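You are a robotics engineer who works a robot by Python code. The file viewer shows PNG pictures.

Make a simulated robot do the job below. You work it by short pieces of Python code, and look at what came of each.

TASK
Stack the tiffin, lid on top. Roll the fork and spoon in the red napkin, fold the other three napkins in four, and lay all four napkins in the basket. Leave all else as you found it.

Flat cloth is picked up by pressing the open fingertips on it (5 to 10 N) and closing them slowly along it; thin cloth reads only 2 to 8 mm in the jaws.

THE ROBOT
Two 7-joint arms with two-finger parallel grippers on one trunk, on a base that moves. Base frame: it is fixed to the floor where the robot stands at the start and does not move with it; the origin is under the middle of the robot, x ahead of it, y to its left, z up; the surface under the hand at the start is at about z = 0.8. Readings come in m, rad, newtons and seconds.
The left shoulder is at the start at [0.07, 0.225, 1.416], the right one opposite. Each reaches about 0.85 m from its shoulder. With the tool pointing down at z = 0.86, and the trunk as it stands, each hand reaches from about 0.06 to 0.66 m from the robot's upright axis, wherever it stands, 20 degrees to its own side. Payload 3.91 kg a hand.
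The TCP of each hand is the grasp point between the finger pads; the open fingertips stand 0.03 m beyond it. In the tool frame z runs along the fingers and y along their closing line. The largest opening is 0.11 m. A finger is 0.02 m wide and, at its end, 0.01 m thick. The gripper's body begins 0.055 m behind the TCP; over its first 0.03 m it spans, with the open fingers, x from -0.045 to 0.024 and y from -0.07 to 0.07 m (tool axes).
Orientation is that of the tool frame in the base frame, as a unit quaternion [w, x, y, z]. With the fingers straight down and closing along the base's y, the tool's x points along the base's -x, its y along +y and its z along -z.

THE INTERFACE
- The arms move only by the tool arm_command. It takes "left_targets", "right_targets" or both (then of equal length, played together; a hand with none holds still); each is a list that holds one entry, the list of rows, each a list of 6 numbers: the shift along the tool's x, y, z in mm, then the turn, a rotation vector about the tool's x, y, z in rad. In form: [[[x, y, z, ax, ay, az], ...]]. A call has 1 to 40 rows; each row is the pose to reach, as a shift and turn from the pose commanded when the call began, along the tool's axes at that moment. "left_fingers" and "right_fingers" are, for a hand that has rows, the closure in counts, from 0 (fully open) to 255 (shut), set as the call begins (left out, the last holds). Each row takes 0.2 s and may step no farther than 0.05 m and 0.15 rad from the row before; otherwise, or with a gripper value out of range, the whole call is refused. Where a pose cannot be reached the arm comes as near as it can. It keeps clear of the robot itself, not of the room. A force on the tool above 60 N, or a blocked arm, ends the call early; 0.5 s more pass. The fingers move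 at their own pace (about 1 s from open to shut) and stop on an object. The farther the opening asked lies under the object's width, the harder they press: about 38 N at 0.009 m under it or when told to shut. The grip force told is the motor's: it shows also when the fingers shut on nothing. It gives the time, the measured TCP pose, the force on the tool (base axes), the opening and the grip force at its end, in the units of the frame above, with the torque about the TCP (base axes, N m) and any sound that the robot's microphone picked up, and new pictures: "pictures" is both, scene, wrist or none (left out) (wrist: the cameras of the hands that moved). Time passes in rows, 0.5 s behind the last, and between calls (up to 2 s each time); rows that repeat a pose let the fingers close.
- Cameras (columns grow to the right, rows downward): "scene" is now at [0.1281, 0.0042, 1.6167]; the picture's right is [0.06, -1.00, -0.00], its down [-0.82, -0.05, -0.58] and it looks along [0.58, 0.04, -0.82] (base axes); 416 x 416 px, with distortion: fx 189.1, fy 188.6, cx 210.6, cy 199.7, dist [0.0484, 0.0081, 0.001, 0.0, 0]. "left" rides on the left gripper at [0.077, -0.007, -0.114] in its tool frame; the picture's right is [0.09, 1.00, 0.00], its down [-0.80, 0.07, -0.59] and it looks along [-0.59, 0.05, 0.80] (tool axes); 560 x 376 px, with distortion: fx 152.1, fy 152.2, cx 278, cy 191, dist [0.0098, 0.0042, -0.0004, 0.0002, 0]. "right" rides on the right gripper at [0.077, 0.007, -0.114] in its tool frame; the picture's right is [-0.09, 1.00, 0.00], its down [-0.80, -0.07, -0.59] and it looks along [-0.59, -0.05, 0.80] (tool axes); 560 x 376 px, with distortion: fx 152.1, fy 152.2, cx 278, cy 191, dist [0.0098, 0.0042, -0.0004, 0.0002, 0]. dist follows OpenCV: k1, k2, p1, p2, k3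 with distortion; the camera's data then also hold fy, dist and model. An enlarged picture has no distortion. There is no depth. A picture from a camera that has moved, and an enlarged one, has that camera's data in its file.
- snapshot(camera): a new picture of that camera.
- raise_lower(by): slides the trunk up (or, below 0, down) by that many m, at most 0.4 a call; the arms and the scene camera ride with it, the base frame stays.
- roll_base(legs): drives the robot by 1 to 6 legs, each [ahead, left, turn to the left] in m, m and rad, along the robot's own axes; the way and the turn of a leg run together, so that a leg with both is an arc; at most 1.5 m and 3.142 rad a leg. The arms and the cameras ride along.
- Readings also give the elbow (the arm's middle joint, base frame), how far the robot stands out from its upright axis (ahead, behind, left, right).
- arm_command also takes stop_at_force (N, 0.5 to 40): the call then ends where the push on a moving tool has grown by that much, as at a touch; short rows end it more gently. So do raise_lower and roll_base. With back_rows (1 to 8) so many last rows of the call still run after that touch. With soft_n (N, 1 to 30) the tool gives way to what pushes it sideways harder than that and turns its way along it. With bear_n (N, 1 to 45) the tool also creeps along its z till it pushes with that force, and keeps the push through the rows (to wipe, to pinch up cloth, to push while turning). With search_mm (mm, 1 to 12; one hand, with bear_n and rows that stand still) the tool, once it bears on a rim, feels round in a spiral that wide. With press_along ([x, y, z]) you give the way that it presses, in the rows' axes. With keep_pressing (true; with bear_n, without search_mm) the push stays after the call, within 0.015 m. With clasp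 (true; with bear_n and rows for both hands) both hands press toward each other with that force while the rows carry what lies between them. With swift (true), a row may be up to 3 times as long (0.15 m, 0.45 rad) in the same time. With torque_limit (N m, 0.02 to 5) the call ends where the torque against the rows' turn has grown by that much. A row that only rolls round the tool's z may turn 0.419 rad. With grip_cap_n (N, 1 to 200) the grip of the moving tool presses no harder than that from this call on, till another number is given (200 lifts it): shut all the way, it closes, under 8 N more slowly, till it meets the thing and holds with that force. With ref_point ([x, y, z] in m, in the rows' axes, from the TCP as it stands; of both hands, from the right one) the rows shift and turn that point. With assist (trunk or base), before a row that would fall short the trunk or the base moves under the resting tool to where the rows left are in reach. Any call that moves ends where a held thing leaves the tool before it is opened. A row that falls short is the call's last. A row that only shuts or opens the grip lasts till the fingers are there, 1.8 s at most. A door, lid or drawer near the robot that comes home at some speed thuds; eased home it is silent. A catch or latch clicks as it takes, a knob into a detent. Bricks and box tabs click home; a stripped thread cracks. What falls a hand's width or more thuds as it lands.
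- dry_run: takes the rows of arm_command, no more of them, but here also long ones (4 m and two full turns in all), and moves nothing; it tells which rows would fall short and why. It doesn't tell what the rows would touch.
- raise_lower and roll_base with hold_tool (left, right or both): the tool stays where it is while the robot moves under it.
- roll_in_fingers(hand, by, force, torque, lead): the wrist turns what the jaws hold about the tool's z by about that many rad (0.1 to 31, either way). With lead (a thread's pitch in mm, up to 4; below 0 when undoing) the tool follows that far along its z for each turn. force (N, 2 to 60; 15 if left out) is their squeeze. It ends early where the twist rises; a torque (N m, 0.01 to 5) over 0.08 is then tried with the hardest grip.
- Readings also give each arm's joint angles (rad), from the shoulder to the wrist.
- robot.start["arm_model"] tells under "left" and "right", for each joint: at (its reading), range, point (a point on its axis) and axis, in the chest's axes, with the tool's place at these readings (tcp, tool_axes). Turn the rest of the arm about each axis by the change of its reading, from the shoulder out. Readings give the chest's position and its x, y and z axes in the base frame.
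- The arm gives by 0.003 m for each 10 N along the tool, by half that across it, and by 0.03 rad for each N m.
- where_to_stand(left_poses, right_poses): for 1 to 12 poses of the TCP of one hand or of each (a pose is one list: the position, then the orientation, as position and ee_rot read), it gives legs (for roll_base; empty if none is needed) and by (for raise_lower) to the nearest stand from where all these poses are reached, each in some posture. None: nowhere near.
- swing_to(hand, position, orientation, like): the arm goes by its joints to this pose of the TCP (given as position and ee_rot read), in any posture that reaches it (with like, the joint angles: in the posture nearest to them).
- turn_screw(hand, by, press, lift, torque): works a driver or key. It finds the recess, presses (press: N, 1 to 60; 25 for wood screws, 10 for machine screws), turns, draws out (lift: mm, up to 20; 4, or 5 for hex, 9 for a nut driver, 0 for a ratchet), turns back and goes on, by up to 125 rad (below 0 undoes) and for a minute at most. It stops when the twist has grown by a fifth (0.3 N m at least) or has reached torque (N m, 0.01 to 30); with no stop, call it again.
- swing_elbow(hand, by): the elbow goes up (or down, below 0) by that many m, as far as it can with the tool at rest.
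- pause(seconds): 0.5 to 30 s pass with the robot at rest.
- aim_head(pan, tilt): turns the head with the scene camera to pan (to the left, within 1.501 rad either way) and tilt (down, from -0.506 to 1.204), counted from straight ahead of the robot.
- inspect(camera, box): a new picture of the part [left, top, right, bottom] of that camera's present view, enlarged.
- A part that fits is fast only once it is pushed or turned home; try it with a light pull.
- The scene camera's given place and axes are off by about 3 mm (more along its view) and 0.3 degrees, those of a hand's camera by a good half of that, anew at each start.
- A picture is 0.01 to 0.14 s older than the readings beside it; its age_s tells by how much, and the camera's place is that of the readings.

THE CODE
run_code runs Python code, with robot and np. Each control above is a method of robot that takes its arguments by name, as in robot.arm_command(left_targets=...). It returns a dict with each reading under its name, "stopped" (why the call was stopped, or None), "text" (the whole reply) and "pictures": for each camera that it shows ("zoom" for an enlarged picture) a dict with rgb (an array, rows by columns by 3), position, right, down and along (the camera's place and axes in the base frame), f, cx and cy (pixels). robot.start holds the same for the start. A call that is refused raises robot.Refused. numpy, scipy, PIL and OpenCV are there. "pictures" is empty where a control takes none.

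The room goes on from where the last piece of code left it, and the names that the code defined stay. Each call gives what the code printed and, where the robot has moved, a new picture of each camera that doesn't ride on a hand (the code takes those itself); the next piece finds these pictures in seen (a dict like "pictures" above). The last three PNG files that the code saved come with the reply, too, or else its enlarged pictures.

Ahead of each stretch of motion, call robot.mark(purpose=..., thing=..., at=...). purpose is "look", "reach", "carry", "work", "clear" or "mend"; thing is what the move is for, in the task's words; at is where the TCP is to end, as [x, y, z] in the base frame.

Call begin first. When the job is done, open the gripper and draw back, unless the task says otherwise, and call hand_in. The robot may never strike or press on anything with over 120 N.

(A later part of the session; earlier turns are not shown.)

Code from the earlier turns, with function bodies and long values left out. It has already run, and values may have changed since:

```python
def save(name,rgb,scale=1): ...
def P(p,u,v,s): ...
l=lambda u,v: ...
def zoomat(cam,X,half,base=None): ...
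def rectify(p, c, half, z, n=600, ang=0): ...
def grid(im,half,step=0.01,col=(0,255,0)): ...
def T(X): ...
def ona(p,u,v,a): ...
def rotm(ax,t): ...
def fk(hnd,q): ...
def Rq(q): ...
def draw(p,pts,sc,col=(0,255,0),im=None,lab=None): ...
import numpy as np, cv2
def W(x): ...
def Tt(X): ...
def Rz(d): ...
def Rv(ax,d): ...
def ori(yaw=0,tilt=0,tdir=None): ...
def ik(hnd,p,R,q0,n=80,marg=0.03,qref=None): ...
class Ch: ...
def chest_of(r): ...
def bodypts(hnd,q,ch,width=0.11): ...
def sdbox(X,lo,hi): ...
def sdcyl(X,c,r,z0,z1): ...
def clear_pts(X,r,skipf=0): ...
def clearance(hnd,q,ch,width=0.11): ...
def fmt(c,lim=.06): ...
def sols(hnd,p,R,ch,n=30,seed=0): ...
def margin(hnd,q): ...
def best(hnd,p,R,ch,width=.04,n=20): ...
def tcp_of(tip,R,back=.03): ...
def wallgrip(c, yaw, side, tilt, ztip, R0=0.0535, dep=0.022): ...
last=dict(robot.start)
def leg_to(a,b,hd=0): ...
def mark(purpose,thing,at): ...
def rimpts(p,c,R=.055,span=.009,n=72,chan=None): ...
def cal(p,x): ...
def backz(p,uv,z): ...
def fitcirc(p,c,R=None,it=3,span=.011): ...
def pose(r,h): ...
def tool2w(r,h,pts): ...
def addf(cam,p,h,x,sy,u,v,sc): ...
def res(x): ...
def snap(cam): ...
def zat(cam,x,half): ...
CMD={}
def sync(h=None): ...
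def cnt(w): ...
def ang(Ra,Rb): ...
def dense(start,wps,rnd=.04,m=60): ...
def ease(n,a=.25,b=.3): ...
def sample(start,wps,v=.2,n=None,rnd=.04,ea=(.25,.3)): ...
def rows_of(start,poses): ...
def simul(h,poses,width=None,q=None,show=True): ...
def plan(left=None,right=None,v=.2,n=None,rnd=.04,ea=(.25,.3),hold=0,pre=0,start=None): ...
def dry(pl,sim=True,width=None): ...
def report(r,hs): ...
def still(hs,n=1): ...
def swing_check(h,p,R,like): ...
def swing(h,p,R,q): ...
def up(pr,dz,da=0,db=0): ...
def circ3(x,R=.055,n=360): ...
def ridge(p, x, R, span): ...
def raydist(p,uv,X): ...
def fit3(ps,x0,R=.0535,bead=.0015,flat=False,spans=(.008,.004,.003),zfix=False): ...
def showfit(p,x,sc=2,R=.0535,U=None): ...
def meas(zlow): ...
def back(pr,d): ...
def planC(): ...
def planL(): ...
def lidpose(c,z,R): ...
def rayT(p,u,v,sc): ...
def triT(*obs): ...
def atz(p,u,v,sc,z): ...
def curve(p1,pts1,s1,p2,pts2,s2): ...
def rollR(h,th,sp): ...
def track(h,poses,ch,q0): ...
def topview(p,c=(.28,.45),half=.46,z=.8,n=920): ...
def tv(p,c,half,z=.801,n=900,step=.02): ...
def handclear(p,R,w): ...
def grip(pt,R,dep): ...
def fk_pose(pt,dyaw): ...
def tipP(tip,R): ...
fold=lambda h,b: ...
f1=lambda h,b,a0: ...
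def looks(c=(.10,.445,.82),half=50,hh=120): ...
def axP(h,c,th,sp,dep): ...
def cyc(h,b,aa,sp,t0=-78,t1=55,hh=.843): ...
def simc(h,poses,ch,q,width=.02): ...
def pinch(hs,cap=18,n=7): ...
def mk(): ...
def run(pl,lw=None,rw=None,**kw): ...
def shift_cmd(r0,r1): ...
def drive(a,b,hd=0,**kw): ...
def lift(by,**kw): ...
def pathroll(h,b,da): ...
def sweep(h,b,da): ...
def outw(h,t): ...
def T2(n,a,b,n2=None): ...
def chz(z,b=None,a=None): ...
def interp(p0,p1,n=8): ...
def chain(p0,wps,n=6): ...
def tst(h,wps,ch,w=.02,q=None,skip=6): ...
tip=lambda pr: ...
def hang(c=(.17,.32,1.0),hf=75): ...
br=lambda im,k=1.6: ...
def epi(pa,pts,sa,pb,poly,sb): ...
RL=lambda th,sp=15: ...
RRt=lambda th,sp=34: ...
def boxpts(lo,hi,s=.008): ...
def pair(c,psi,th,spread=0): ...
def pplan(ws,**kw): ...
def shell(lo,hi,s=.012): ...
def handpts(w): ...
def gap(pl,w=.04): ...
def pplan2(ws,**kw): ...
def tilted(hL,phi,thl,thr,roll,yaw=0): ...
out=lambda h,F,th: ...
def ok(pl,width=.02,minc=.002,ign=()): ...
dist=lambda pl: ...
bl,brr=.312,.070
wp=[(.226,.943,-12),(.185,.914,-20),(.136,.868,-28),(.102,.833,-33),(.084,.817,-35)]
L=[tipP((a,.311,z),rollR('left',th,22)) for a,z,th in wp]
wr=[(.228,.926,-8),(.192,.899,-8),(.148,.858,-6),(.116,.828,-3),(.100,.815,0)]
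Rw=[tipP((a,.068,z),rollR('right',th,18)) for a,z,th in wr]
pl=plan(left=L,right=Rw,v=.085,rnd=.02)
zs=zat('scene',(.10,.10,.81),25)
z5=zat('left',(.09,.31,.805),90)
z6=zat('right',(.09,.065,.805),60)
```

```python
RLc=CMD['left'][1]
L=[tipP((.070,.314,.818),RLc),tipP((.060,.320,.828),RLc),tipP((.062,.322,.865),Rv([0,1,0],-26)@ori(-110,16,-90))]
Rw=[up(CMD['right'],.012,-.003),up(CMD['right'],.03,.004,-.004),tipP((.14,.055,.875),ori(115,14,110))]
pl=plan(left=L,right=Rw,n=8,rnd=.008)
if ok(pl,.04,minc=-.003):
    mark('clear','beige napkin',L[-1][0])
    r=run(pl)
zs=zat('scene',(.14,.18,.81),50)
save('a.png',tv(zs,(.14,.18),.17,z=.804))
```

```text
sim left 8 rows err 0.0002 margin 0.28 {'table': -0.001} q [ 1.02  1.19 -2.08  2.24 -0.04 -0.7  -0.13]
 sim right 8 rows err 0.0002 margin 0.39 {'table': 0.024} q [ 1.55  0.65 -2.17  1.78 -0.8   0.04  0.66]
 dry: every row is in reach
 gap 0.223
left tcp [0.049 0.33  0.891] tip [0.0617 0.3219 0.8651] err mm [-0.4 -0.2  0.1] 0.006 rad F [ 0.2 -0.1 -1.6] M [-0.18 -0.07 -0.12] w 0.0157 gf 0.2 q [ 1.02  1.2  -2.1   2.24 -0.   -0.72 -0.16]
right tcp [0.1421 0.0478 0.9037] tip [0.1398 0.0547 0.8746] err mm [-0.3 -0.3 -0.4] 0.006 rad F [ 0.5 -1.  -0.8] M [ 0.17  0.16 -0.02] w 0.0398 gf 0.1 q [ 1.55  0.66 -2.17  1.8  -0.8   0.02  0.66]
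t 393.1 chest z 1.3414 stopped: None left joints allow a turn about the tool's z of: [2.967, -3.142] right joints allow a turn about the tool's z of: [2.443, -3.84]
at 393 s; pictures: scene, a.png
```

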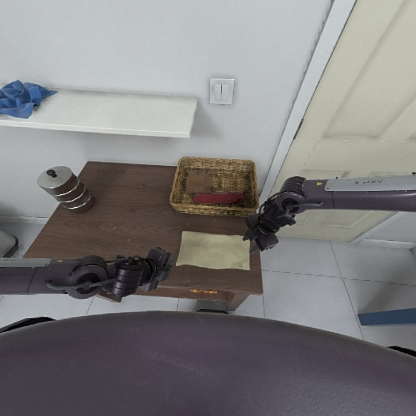

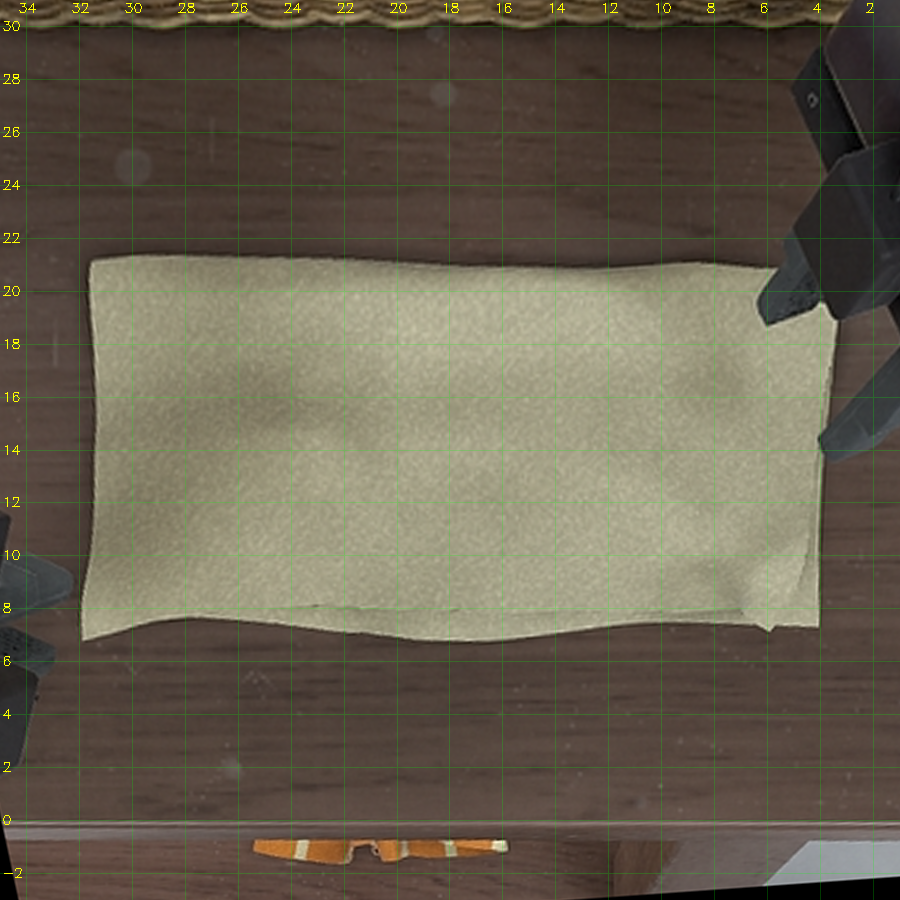

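```python
hd=-2
RN=ori(-180+hd,25,hd); RF=ori(180+hd,10,180+hd)
GN=tipP((.099,.1755,.8095),RN); GF=tipP((.187,.1715,.8075),RF)
L=[tipP((.066,.27,.872),Rv([0,1,0],-26)@ori(-140,8,-90)),up(GN,.04,-.02,.012),back(GN,.016),GN]
Rw=[tipP((.17,.10,.878),ori(145,10,140)),up(GF,.05,.005,-.015),up(GF,.015),GF]
pl=plan(left=L,right=Rw,v=.16,rnd=.025)
if ok(pl,.04,minc=.001):
    mark('reach','beige napkin',GN[0])
    r=run(pl,lw=.04,rw=.04)
    r=pinch(['left','right'],cap=26)
    z5=zat('left',(.095,.175,.805),70); z6=zat('right',(.19,.172,.805),70)
    save('b.png',z5['rgb'],2); save('c.png',z6['rgb'],2)
```

```text
sim left 20 rows err 0.0002 margin 0.25 {'table': 0.006} q [ 1.    0.29 -1.91  1.72 -0.96 -1.03 -0.36]
 sim right 20 rows err 0.0002 margin 0.18 {'table': 0.006, 'basket': 0.035} q [ 1.44 -0.11 -2.39  1.07 -0.82  0.4  -0.2 ]
 dry: every row is in reach
 gap 0.035
left tcp [0.0864 0.1762 0.8364] tip [0.099  0.1759 0.8092] err mm [ 0.1  0.2 -0.3] 0.006 rad F [-1.2 -0.2  2. ] M [-0.08 -0.09  0.13] w 0.0397 gf 0.1 q [ 1.    0.29 -1.9   1.73 -0.99 -1.04 -0.34]
right tcp [0.1931 0.1713 0.8361] tip [0.1879 0.1715 0.8066] err mm [ 0.9  0.  -0.9] 0.003 rad F [ 0.7 -0.1  0.9] M [-0.01  0.1   0.09] w 0.0397 gf 0.1 q [ 1.36 -0.05 -2.21  1.05 -0.98  0.27 -0.33]
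t 397.6 chest z 1.3406 stopped: None left joints allow a turn about the tool's z of: [3.316, -6.283] right joints allow a turn about the tool's z of: [3.84, -2.967]
left tcp [0.0881 0.1758 0.8333] tip [0.1007 0.1755 0.8061] err mm [ 1.8 -0.1 -3.4] 0.003 rad F [-1.5 -2.   4.6] M [0.21 0.13 0.17] w 0.0397 gf 0.1 q [ 1.    0.28 -1.91  1.72 -0.96 -1.04 -0.35]
right tcp [0.1923 0.1711 0.8327] tip [0.1872 0.1713 0.8031] err mm [-0.4 -0.2 -3.8] 0.005 rad F [ 1.4 -0.9  7. ] M [0.03 0.07 0.12] w 0.0398 gf 0.1 q [ 1.36 -0.05 -2.21  1.04 -0.98  0.27 -0.34]
t 398.7 chest z 1.3408 stopped: None left joints allow a turn about the tool's z of: [3.316, -6.283] right joints allow a turn about the tool's z of: [3.84, -2.967]
  (synced left )
  (synced right )
left tcp [0.0898 0.1753 0.8337] tip [0.1025 0.1749 0.8065] err mm [ 1.7 -0.5  0.4] 0.006 rad F [-0.7 -2.   6. ] M [ 0.04 -0.33  0.09] w 0.0026 gf 23.6 q [ 1.    0.28 -1.91  1.72 -0.95 -1.04 -0.36]
right tcp [0.1918 0.1713 0.8329] tip [0.1867 0.1712 0.8033] err mm [-0.5  0.2  0.2] 0.009 rad F [-0.4 -1.9  8.4] M [0.1  0.22 0.08] w 0.0021 gf 23.8 q [ 1.36 -0.06 -2.22  1.03 -0.98  0.27 -0.34]
t 402.0 chest z 1.3407 stopped: None left joints allow a turn about the tool's z of: [3.316, -6.109] right joints allow a turn about the tool's z of: [3.84, -2.967]
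  (synced left )
  (synced right )
at 402 s; pictures: scene, b.png, c.png
```

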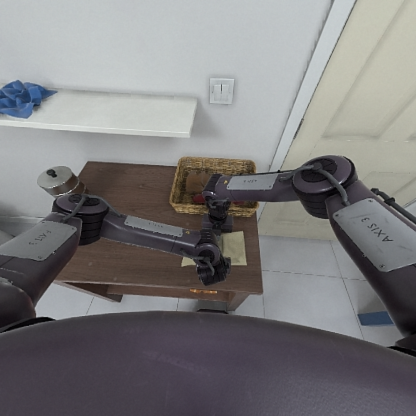

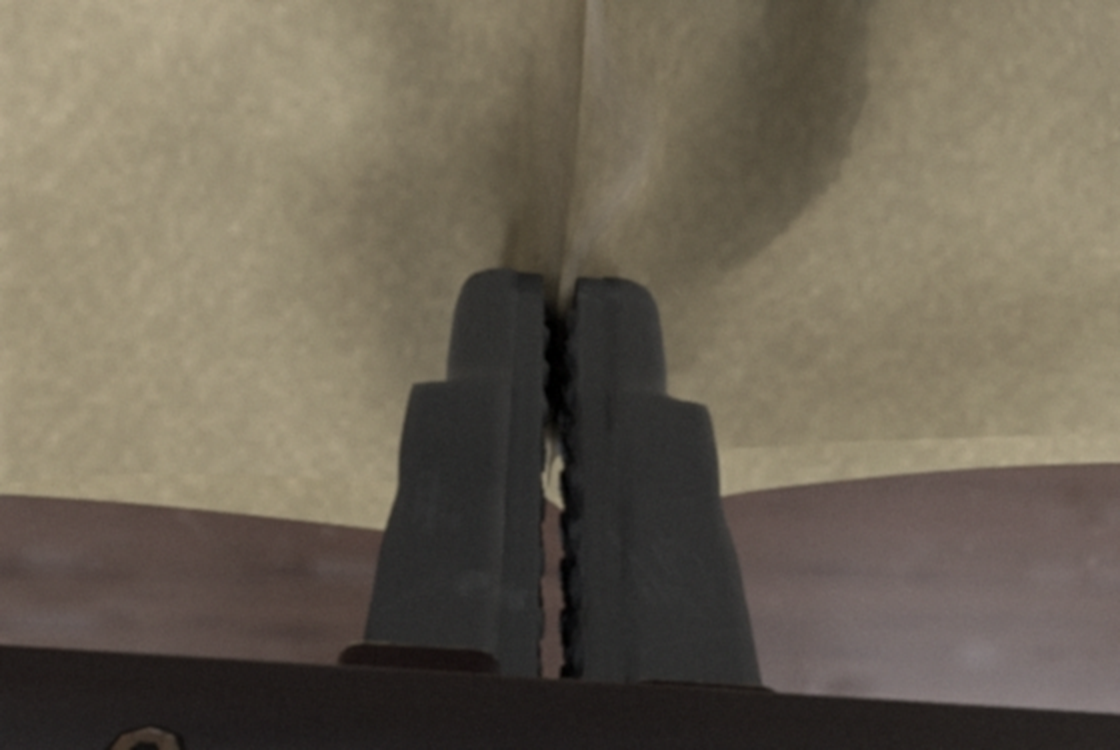

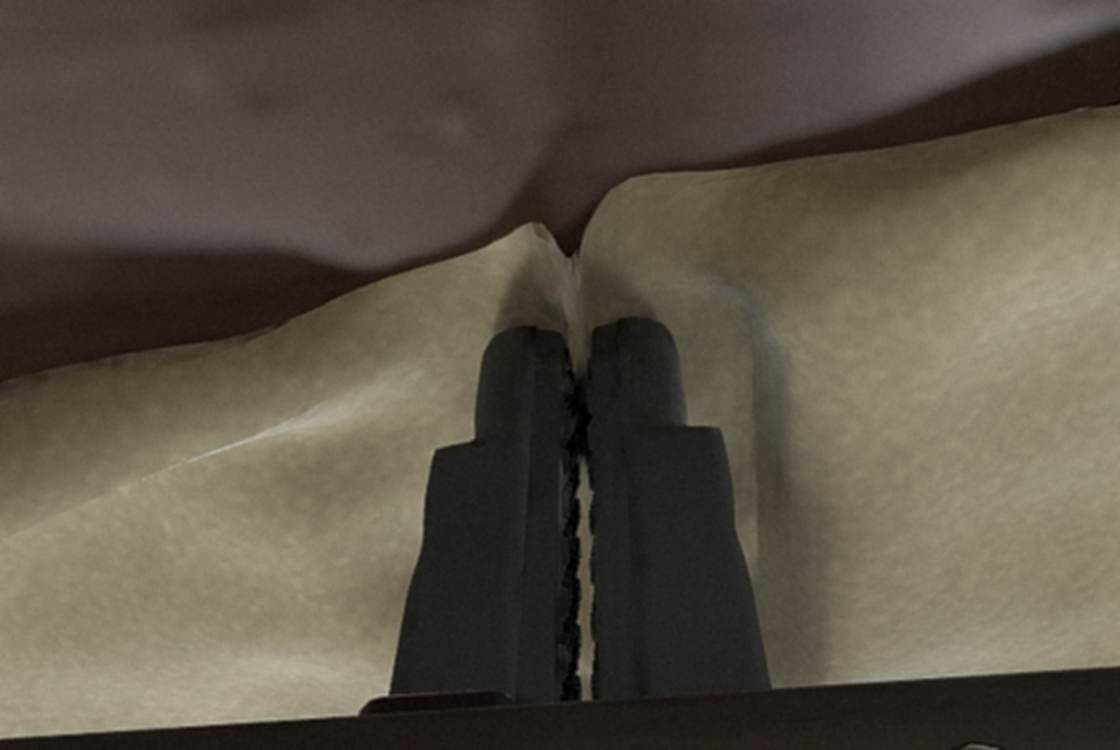

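```python
import inspect as _i
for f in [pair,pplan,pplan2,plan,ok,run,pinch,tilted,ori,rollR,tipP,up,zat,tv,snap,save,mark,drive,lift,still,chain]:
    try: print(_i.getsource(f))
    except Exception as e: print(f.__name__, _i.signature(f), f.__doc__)
for h in ['left','right']: print(h,tip(CMD[h]),CMD[h][1][:,2])
print(last['text'])
```

```text
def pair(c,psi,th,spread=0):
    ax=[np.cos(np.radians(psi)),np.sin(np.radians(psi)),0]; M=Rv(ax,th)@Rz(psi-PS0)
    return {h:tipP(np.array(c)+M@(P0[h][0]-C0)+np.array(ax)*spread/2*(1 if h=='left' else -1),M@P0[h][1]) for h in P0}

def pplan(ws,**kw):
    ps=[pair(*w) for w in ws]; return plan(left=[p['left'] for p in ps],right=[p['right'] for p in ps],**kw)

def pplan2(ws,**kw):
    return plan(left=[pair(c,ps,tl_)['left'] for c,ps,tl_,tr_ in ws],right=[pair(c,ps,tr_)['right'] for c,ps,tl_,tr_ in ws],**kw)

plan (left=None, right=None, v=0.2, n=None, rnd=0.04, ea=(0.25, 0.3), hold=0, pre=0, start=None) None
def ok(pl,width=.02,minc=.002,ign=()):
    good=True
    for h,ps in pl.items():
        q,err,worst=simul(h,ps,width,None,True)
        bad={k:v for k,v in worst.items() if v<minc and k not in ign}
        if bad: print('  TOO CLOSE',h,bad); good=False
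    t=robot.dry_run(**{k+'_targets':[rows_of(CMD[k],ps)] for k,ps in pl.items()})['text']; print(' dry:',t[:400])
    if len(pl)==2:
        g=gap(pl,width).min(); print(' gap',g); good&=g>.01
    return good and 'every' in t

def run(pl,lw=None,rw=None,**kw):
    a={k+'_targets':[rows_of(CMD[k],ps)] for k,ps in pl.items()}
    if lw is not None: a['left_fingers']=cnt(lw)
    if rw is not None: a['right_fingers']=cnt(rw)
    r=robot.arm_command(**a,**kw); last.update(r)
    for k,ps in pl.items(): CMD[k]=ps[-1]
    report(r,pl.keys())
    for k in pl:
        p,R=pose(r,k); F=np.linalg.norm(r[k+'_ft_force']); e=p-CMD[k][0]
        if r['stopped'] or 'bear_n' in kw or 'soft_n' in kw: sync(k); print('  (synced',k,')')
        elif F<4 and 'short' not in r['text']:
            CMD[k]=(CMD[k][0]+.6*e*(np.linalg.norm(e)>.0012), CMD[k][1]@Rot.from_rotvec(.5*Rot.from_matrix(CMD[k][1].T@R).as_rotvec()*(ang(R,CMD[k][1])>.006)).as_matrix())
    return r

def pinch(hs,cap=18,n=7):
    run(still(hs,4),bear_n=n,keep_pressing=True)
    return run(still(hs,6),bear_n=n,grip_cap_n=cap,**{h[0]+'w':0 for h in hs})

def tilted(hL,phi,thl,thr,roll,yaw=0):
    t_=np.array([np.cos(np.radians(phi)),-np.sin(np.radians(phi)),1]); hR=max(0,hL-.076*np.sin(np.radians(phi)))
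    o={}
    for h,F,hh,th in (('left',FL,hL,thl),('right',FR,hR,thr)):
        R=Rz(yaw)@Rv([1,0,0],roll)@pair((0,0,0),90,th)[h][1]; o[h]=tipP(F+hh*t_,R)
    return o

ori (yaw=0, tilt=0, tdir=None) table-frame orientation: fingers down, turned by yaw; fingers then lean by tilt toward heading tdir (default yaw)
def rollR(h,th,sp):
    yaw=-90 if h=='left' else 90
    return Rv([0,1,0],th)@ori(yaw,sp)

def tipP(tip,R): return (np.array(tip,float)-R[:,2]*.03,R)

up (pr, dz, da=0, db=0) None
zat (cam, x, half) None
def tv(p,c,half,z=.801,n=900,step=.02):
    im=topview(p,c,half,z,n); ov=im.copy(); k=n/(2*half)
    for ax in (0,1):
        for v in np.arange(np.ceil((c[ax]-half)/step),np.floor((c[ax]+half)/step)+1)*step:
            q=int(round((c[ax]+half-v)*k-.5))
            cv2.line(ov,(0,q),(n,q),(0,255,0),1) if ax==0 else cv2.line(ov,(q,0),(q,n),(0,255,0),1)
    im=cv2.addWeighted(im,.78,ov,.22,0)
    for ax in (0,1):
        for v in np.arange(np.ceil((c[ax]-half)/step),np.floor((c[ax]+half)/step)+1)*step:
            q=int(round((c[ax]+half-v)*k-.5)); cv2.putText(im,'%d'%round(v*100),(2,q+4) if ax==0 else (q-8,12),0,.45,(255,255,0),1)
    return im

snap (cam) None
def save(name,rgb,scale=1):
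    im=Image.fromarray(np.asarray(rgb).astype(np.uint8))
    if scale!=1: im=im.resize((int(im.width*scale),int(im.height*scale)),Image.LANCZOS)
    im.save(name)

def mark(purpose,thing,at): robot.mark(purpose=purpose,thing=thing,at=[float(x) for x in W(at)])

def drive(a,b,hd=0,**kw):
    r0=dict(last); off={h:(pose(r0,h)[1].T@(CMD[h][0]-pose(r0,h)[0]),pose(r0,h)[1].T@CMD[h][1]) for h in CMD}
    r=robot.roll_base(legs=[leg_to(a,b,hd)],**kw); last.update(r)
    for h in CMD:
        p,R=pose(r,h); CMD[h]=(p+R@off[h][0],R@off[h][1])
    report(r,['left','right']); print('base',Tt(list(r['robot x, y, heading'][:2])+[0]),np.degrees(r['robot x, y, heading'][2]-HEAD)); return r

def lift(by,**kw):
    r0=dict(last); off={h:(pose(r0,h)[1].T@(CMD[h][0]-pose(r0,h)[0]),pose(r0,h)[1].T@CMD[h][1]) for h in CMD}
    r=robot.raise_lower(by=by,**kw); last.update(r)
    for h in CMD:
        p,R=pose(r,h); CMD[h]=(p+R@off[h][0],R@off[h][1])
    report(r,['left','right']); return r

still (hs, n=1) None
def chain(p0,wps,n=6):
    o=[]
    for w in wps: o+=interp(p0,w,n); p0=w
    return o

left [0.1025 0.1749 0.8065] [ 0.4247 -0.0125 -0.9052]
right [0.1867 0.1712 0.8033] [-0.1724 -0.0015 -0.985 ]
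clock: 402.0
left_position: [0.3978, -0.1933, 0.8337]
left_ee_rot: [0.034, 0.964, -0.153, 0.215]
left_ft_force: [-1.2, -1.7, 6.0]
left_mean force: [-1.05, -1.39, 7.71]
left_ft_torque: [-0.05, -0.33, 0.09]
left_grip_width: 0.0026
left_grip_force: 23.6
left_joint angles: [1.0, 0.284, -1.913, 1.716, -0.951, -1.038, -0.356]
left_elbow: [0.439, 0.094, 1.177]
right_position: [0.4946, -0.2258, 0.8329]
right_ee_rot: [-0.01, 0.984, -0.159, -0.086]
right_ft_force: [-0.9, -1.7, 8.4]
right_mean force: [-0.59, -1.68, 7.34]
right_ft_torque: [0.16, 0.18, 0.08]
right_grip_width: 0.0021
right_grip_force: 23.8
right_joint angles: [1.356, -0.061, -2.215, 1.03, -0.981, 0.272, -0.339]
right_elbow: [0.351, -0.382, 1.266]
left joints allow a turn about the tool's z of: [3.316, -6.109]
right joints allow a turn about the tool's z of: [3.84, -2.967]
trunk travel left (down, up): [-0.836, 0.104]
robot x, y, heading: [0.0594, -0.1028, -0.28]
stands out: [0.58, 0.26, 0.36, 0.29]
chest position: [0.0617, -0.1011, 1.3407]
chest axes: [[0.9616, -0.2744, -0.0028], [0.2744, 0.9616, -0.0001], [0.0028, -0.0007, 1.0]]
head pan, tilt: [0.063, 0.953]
at 402 s; pictures: none, as the robot has not moved
```

```python
s=snap('scene'); 
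print(type(s), s.keys() if isinstance(s,dict) else None)
z1=zat('scene',[0.15,0.175,0.81],0.2) if False else None
import dis
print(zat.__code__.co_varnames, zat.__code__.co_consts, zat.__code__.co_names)
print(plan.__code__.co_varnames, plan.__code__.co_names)
save('s.png',s['rgb'],2)
l=snap('left'); r=snap('right'); save('l.png',l['rgb'],2); save('r.png',r['rgb'],2)
```

```text
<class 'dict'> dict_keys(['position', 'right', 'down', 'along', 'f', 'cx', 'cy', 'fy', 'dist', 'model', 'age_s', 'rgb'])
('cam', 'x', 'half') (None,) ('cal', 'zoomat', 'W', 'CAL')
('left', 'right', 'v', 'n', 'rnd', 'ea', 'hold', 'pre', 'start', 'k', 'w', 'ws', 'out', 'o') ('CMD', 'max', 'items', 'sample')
at 402 s; pictures: s.png, l.png, r.png
```

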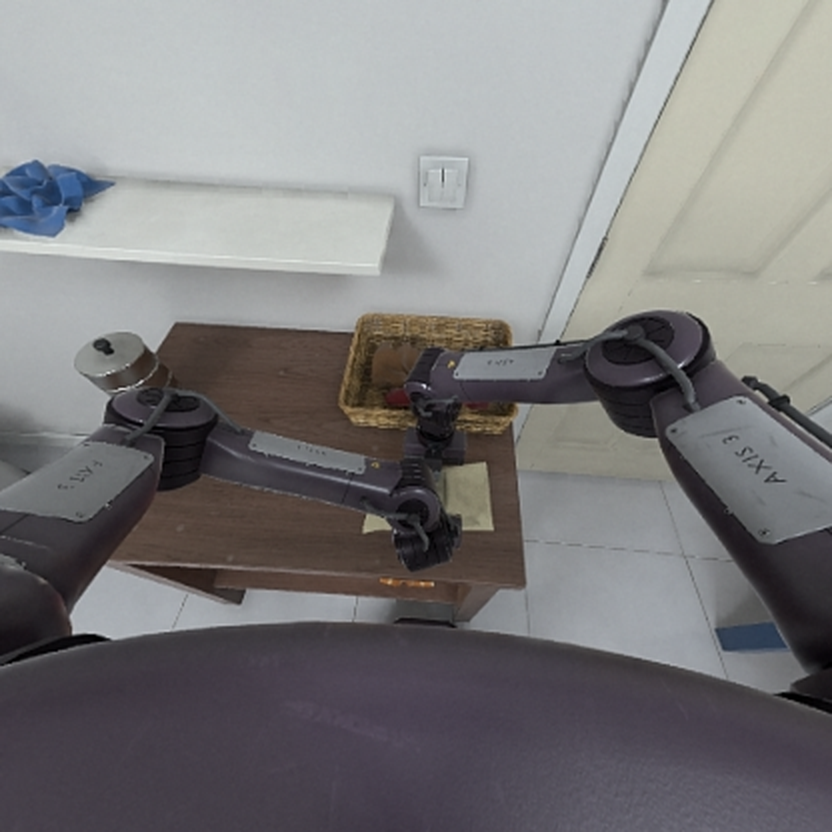

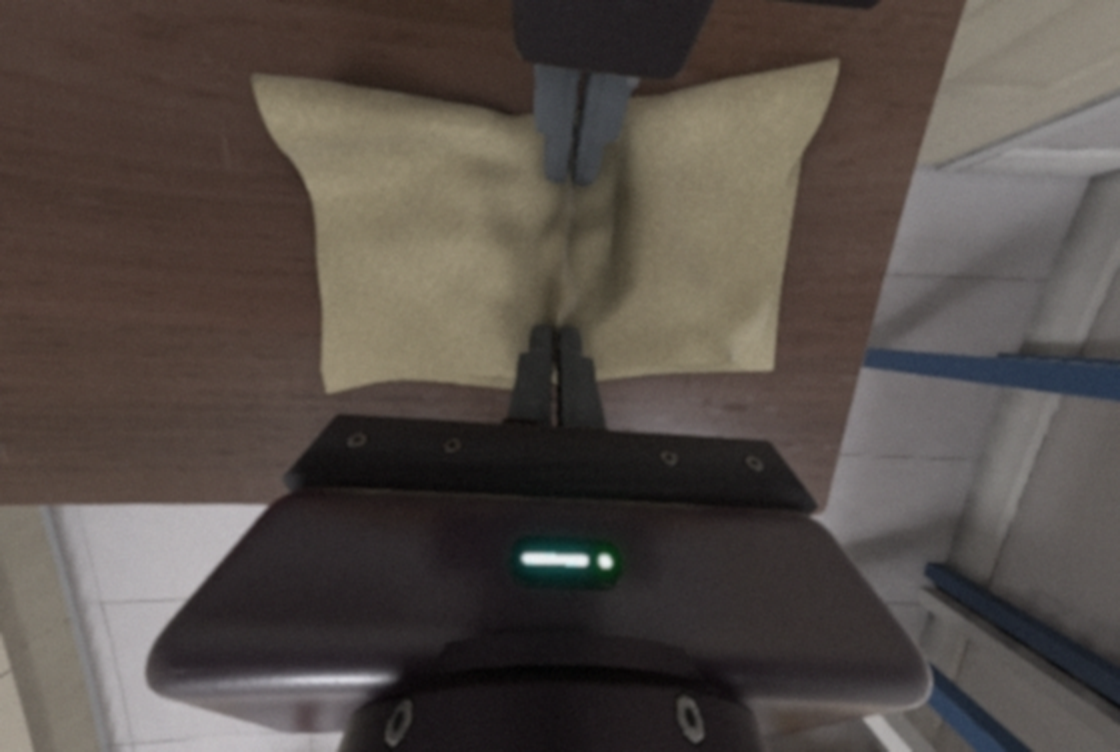

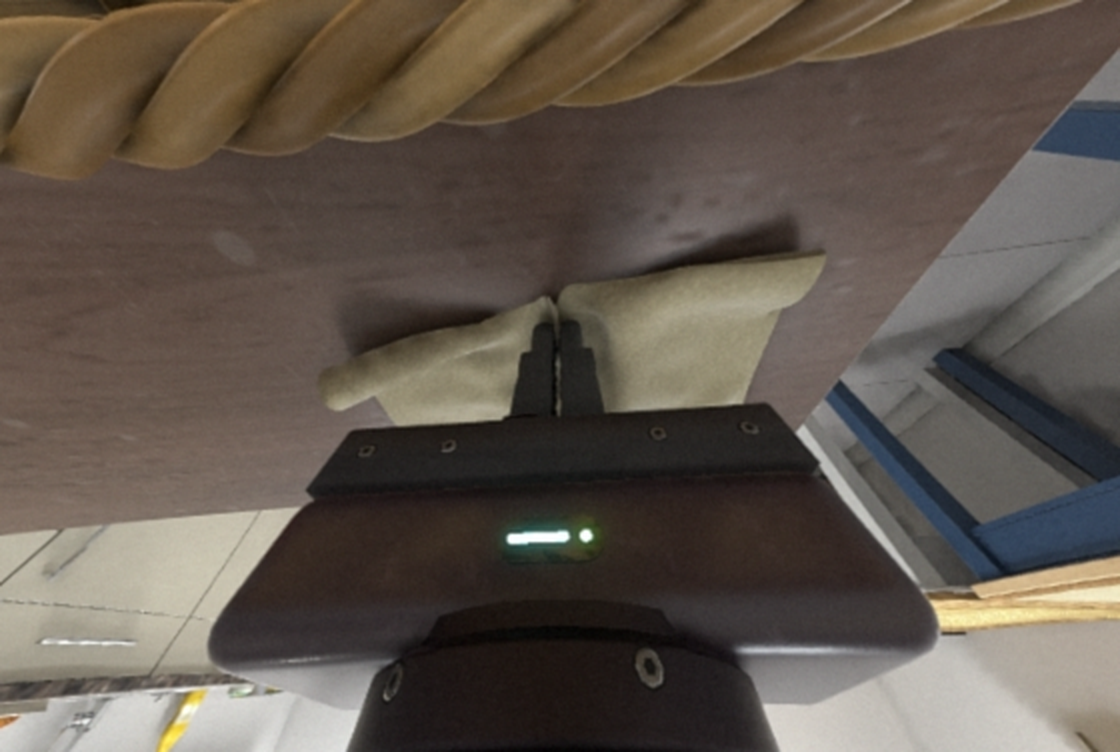

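```python
P0={h:(tip(CMD[h]),CMD[h][1]) for h in CMD}
C0=(P0['left'][0]+P0['right'][0])/2
d=P0['left'][0]-P0['right'][0]; PS0=np.degrees(np.arctan2(d[1],d[0])); print(C0,PS0,np.linalg.norm(d))
ws=[(C0+[0,0,.05],PS0,0),(C0+[0,0,.13],PS0-3,0),((.18,.155,1.02),135,0),((.245,.125,1.055),90,0)]
pl=pplan(ws,v=.14); print(len(pl['left'])); print(ok(pl,.003))
# check subsequent part
ws2=[((.40,.122,1.045),90,-30,-30),((.52,.122,.99),90,-52,-60),((.548,.122,.943),90,-52,-62),((.515,.122,.918),90,-50,-55),((.47,.122,.872),90,-40,-42),((.422,.122,.826),90,-29,-29)]
for w in ws2:
    p={'left':pair(w[0],w[1],w[2])['left'],'right':pair(w[0],w[1],w[3])['right']}
    print(w,[ (tip(p[h]).round(3),p[h][1][:,2].round(2)) for h in p])
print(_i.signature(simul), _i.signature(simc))
```

```text
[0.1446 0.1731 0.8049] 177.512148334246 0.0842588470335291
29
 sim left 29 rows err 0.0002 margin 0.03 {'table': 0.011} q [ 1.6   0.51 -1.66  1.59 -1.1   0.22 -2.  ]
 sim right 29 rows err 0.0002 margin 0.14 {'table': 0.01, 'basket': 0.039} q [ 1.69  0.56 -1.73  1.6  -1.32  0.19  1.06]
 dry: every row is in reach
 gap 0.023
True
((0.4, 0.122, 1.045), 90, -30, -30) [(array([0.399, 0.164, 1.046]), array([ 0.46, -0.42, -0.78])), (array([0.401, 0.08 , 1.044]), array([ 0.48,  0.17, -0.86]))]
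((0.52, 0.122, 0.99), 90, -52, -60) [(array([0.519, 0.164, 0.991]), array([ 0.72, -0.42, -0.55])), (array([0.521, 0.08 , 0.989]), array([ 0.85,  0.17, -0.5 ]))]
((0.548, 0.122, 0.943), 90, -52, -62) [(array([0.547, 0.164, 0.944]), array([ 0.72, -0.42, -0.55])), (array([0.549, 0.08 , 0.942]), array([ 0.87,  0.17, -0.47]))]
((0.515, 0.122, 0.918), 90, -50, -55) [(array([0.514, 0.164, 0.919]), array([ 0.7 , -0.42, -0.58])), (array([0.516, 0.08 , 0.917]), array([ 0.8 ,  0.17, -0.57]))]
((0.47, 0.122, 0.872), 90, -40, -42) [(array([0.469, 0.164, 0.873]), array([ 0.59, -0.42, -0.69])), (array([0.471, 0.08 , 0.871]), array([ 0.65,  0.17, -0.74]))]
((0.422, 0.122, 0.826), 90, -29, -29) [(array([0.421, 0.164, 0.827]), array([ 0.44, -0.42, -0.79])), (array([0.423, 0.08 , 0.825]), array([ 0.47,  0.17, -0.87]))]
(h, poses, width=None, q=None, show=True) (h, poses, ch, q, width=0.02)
at 402 s; pictures: scene
```

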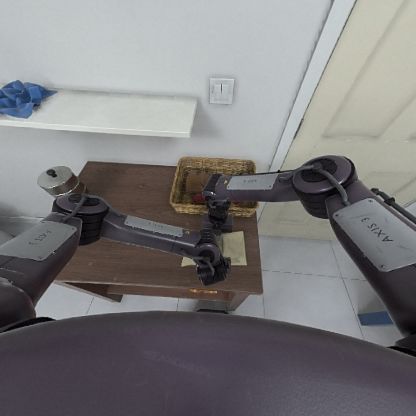

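```python
end={h:pl[h][-1] for h in pl}
pl2=pplan2(ws2,v=.14,start=end)
print(len(pl2['left']))
for h in pl:
    q,err,worst=simul(h,pl[h]+pl2[h],.003,None,True)
print(gap({h:pl[h]+pl2[h] for h in pl},.003).min())
am=robot.start['arm_model']
print({h:[j['range'] for j in am[h]['joints']] if 'joints' in am[h] else am[h].keys() for h in am})
```

```text
28
 sim left 57 rows err 0.0002 margin 0.03 {'table': 0.011, 'shelf': -0.009, 'wall': 0.052, 'basket': 0.011} q [ 1.14  0.09 -1.9   0.64 -0.36  0.1  -2.58]
 sim right 57 rows err 0.0002 margin 0.14 {'table': 0.01, 'wall': 0.051, 'basket': 0.01} q [ 1.23  0.23 -1.97  0.82 -0.5  -0.11  0.62]
0.023
{'left': dict_keys(['at', 'range', 'point', 'axis', 'slides', 'tcp', 'tool_axes', 'ax', 'pt']), 'right': dict_keys(['at', 'range', 'point', 'axis', 'slides', 'tcp', 'tool_axes', 'ax', 'pt'])}
at 402 s; pictures: none, as the robot has not moved
```

```python
print(am['left']['range'])
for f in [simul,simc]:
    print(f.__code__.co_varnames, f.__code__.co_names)
qL,_,_=simul('left',pl['left'],.003,None,False); qR,_,_=simul('right',pl['right'],.003,None,False)
q=qL
for i,p in enumerate(pl2['left']):
    q,err,w=simul('left',[p],.003,q,False); print(i,tip(p).round(3),{k:round(v,3) for k,v in w.items() if v<.03},np.round(q,2))
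```

```text
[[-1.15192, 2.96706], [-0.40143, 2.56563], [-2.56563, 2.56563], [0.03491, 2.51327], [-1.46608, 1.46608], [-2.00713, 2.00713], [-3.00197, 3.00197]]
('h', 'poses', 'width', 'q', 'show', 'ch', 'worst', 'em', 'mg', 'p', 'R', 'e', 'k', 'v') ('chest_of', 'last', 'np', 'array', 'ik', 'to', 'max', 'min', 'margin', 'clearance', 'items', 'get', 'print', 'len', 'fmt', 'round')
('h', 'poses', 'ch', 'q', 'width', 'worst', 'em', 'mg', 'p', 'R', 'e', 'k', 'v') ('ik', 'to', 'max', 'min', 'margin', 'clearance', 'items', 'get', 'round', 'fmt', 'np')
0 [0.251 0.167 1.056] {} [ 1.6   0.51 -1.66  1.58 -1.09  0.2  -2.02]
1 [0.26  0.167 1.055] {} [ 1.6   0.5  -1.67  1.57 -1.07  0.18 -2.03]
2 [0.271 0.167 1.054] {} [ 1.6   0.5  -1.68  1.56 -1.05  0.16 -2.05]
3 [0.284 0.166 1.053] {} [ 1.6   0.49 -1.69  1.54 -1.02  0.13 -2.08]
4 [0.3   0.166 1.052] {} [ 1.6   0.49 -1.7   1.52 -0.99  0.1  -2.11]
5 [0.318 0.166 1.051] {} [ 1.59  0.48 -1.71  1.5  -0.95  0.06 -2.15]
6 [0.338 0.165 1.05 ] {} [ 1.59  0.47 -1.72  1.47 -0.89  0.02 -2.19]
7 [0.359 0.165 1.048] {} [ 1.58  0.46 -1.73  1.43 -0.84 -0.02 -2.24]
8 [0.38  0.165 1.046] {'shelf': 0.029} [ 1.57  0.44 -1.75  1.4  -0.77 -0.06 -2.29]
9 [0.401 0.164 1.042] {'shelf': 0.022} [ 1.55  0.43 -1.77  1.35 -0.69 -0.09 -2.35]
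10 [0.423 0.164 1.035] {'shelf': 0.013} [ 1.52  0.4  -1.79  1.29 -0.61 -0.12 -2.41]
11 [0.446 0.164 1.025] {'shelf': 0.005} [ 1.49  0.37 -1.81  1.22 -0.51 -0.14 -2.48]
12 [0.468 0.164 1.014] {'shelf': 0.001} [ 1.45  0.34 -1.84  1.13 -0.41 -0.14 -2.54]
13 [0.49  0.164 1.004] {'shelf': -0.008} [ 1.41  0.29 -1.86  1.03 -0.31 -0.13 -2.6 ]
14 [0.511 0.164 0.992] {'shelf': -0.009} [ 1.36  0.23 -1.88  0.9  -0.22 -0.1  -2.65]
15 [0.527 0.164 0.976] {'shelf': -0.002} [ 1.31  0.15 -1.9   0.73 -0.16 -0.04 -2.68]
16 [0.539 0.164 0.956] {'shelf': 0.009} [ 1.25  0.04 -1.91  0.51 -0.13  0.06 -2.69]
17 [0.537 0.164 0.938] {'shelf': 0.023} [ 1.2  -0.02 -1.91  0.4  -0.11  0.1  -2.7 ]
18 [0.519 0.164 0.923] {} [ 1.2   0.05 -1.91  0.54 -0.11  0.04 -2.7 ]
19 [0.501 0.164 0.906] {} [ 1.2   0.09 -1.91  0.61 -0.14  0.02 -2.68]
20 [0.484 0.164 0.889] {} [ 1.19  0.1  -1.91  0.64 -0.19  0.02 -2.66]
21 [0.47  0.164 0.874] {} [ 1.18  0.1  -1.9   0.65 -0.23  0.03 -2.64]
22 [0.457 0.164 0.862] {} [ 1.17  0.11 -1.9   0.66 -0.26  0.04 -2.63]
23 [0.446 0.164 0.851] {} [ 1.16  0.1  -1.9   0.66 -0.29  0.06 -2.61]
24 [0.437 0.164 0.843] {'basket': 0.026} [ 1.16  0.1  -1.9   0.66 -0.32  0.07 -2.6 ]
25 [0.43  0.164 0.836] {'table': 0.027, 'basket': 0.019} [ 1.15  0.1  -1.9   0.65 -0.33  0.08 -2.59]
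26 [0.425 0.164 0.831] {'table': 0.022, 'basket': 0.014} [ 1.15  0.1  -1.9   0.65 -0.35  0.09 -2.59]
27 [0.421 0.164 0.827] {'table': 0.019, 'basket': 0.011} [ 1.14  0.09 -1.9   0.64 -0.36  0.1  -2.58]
at 402 s; pictures: none, as the robot has not moved
```

```python
def rowsim(pl2,qs,width=.003,thr=.02,ch=None):
    for h in pl2:
        q=qs[h]; W_={}; mq=9; mg=9
        for i,p in enumerate(pl2[h]):
            q,err,w=simul(h,[p],width,q,False)
            rg=np.array(am[h]['range']); mg=min(mg,np.min(np.minimum(q-rg[:,0],rg[:,1]-q))); mq=min(mq,q[3])
            for k,v in w.items():
                if v<W_.get(k,(thr,))[0]: W_[k]=(round(v,3),i)
        print(' ',h,W_,'minq4 %.2f margin %.2f'%(mq,mg),np.round(q,2))
    print('  gap',gap(pl2,width).min())
for name,ws2 in {
 'A':[((.33,.122,1.045),90,-30,-30),((.42,.122,1.0),90,-52,-55),((.50,.122,.968),90,-58,-62),((.548,.122,.943),90,-58,-62),((.515,.122,.918),90,-52,-55),((.47,.122,.872),90,-40,-42),((.422,.122,.826),90,-29,-29)],
 'B':[((.33,.122,1.045),92,-30,-30),((.42,.120,1.0),95,-52,-55),((.50,.122,.968),95,-58,-62),((.548,.122,.943),92,-58,-62),((.515,.122,.918),90,-52,-55),((.47,.122,.872),90,-40,-42),((.422,.122,.826),90,-29,-29)],
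 }.items():
    pl2=pplan2(ws2,v=.14,start=end); print(name); rowsim(pl2,{'left':qL,'right':qR})
```

```text
A
  left {'basket': (0.011, 29), 'table': (0.019, 29)} minq4 0.47 margin 0.27 [ 1.15  0.09 -1.91  0.64 -0.35  0.1  -2.57]
  right {'basket': (0.01, 29), 'table': (0.018, 29)} minq4 0.79 margin 0.16 [ 1.23  0.23 -1.98  0.82 -0.5  -0.1   0.63]
  gap 0.031
B
  left {'basket': (0.011, 29), 'table': (0.019, 29)} minq4 0.50 margin 0.34 [ 1.16  0.09 -1.97  0.65 -0.32  0.12 -2.52]
  right {'basket': (0.01, 29), 'table': (0.018, 29)} minq4 0.79 margin 0.16 [ 1.21  0.24 -1.91  0.82 -0.52 -0.13  0.57]
  gap 0.029
at 402 s; pictures: none, as the robot has not moved
```

```python
mark('carry','beige napkin',(.42,.122,.85))
r=run(pl)
s=snap('scene'); l=snap('left'); rr=snap('right'); save('l.png',l['rgb'],2); save('r.png',rr['rgb'],2)
z=zat('scene',(.245,.125,1.0),50); save('z.png',z['rgb'],1)
```

```text
left tcp [0.2454 0.1787 1.0808] tip [0.2454 0.166  1.0536] err mm [ 0.6 -1.2 -3. ] 0.009 rad F [-0.2  0.4  0.2] M [-0.44 -0.02 -0.01] w 0.0024 gf 23.0 q [ 1.69  0.5  -1.79  1.63 -1.    0.27 -1.94]
right tcp [0.2447 0.0761 1.08  ] tip [0.2445 0.0815 1.0505] err mm [-0.5 -1.6 -3. ] 0.008 rad F [-0.1 -0.3 -0.1] M [0.27 0.01 0.07] w 0.002 gf 22.6 q [ 1.78  0.56 -1.85  1.66 -1.23  0.24  1.11]
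t 408.4 chest z 1.3404 stopped: None left joints allow a turn about the tool's z of: [1.396, -5.061] right joints allow a turn about the tool's z of: [1.92, -4.363]
at 409 s; pictures: scene, l.png, r.png, z.png
```

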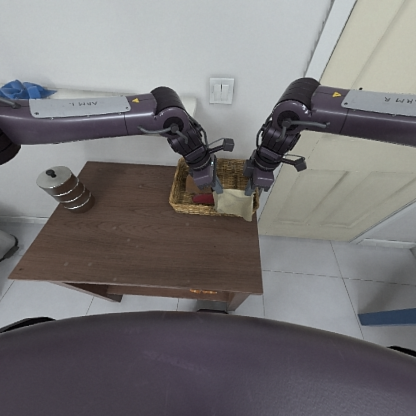

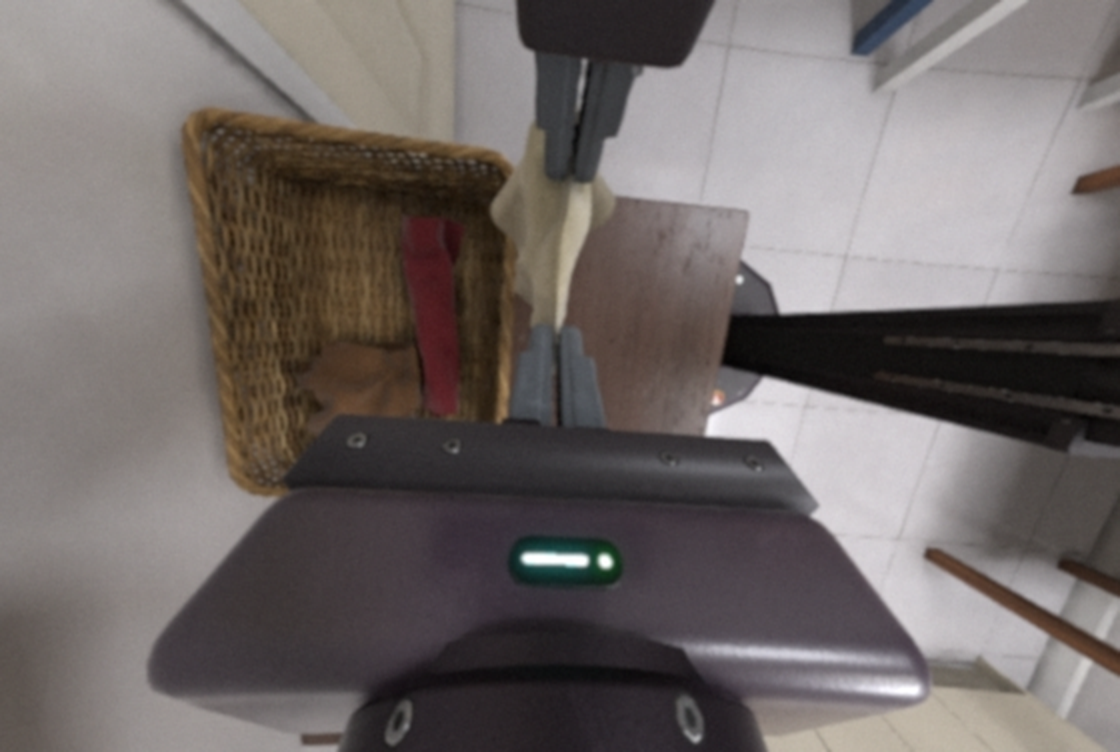

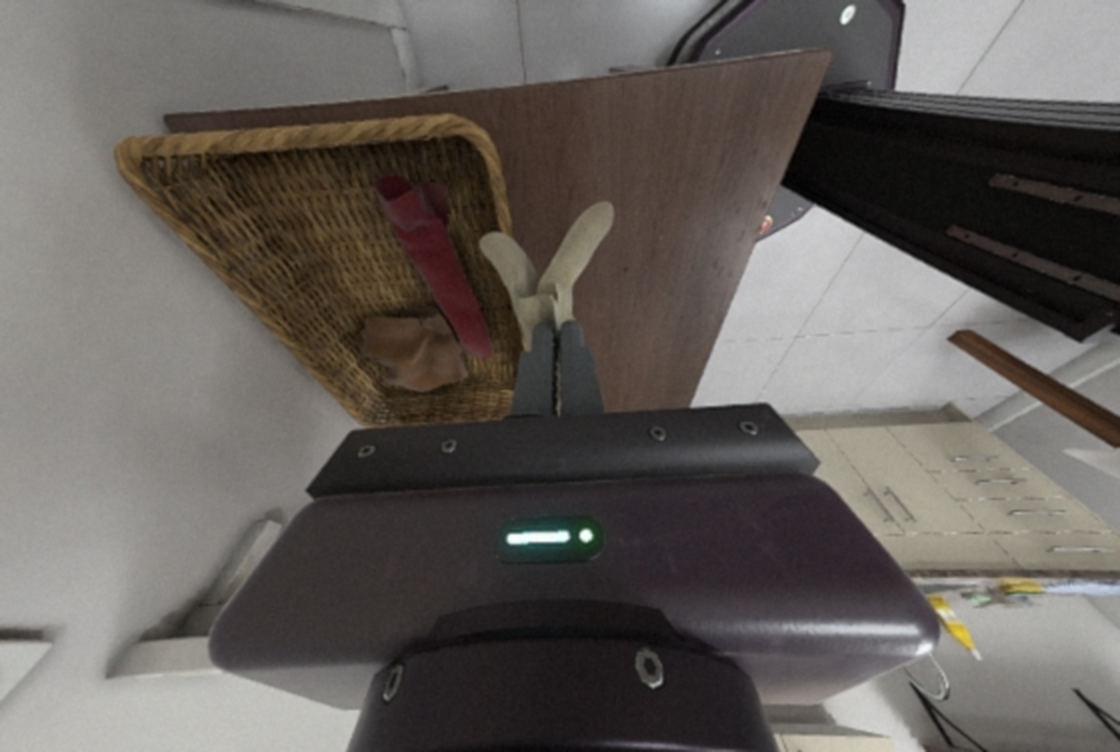

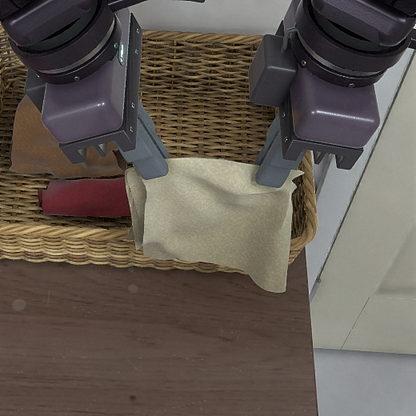

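```python
z=zat('scene',(.245,.125,1.0),28); save('z.png',z['rgb'],2)
zr=zat('right',(.245,.07,.95),60); save('zr.png',zr['rgb'],1.6)
print(zr['rgb'].shape)
save('t.png',br(tv(rr,(.44,.18),.2,.82),1.3),1)
```

```text
(375, 560, 3)
at 409 s; pictures: z.png, zr.png, t.png
```

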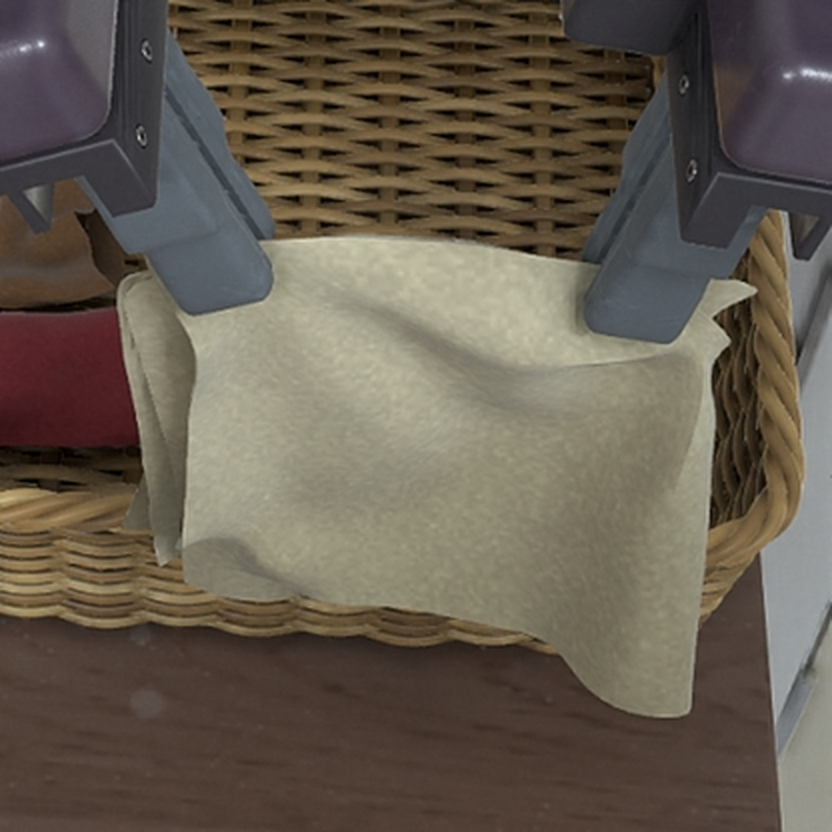

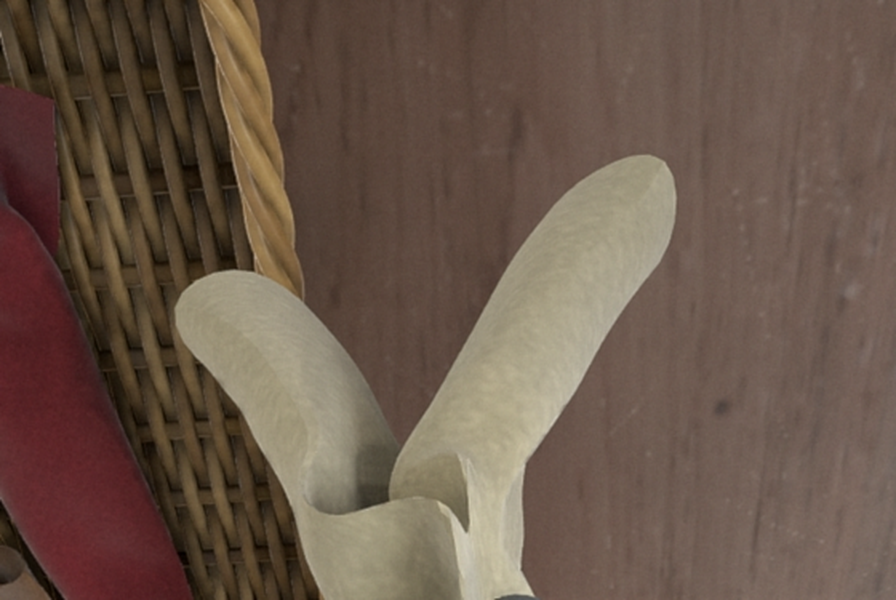

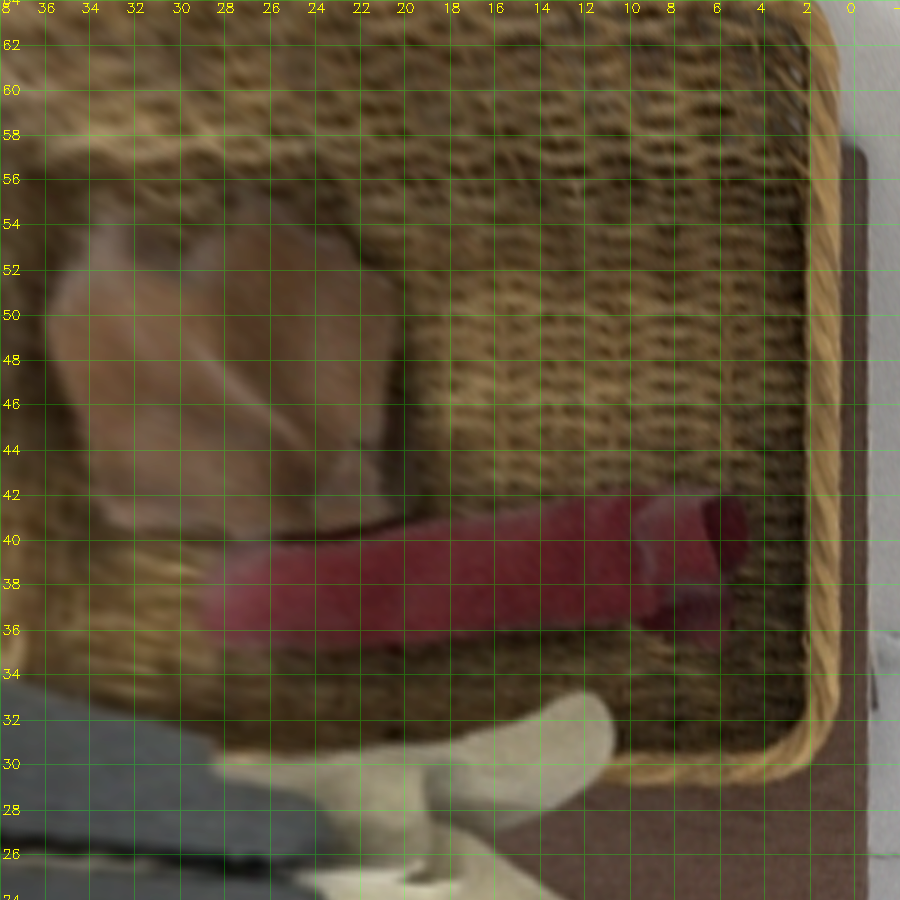

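```python
print(triT((z,685,712,2),(zr,655,158,1.6)))
for zz in (.93,.94,.95): print(zz,atz(zr,190/1.6,295/1.6,zz) if True else 0)
print(atz(z,188/2,580/2,.93),atz(z,165/2,562/2,.93),atz(z,125/2,530/2,.93))
```

```text
(array([0.2041, 0.0512, 0.9422]), [0.0006, 0.0006])
Traceback (most recent call last):
  File "code182", line 2, in <module>
    for zz in (.93,.94,.95): print(zz,atz(zr,190/1.6,295/1.6,zz) if True else 0)
                                      ~~~^^^^^^^^^^^^^^^^^^^^^^^
TypeError: atz() missing 1 required positional argument: 'z'
at 409 s; pictures: none, as the robot has not moved
```

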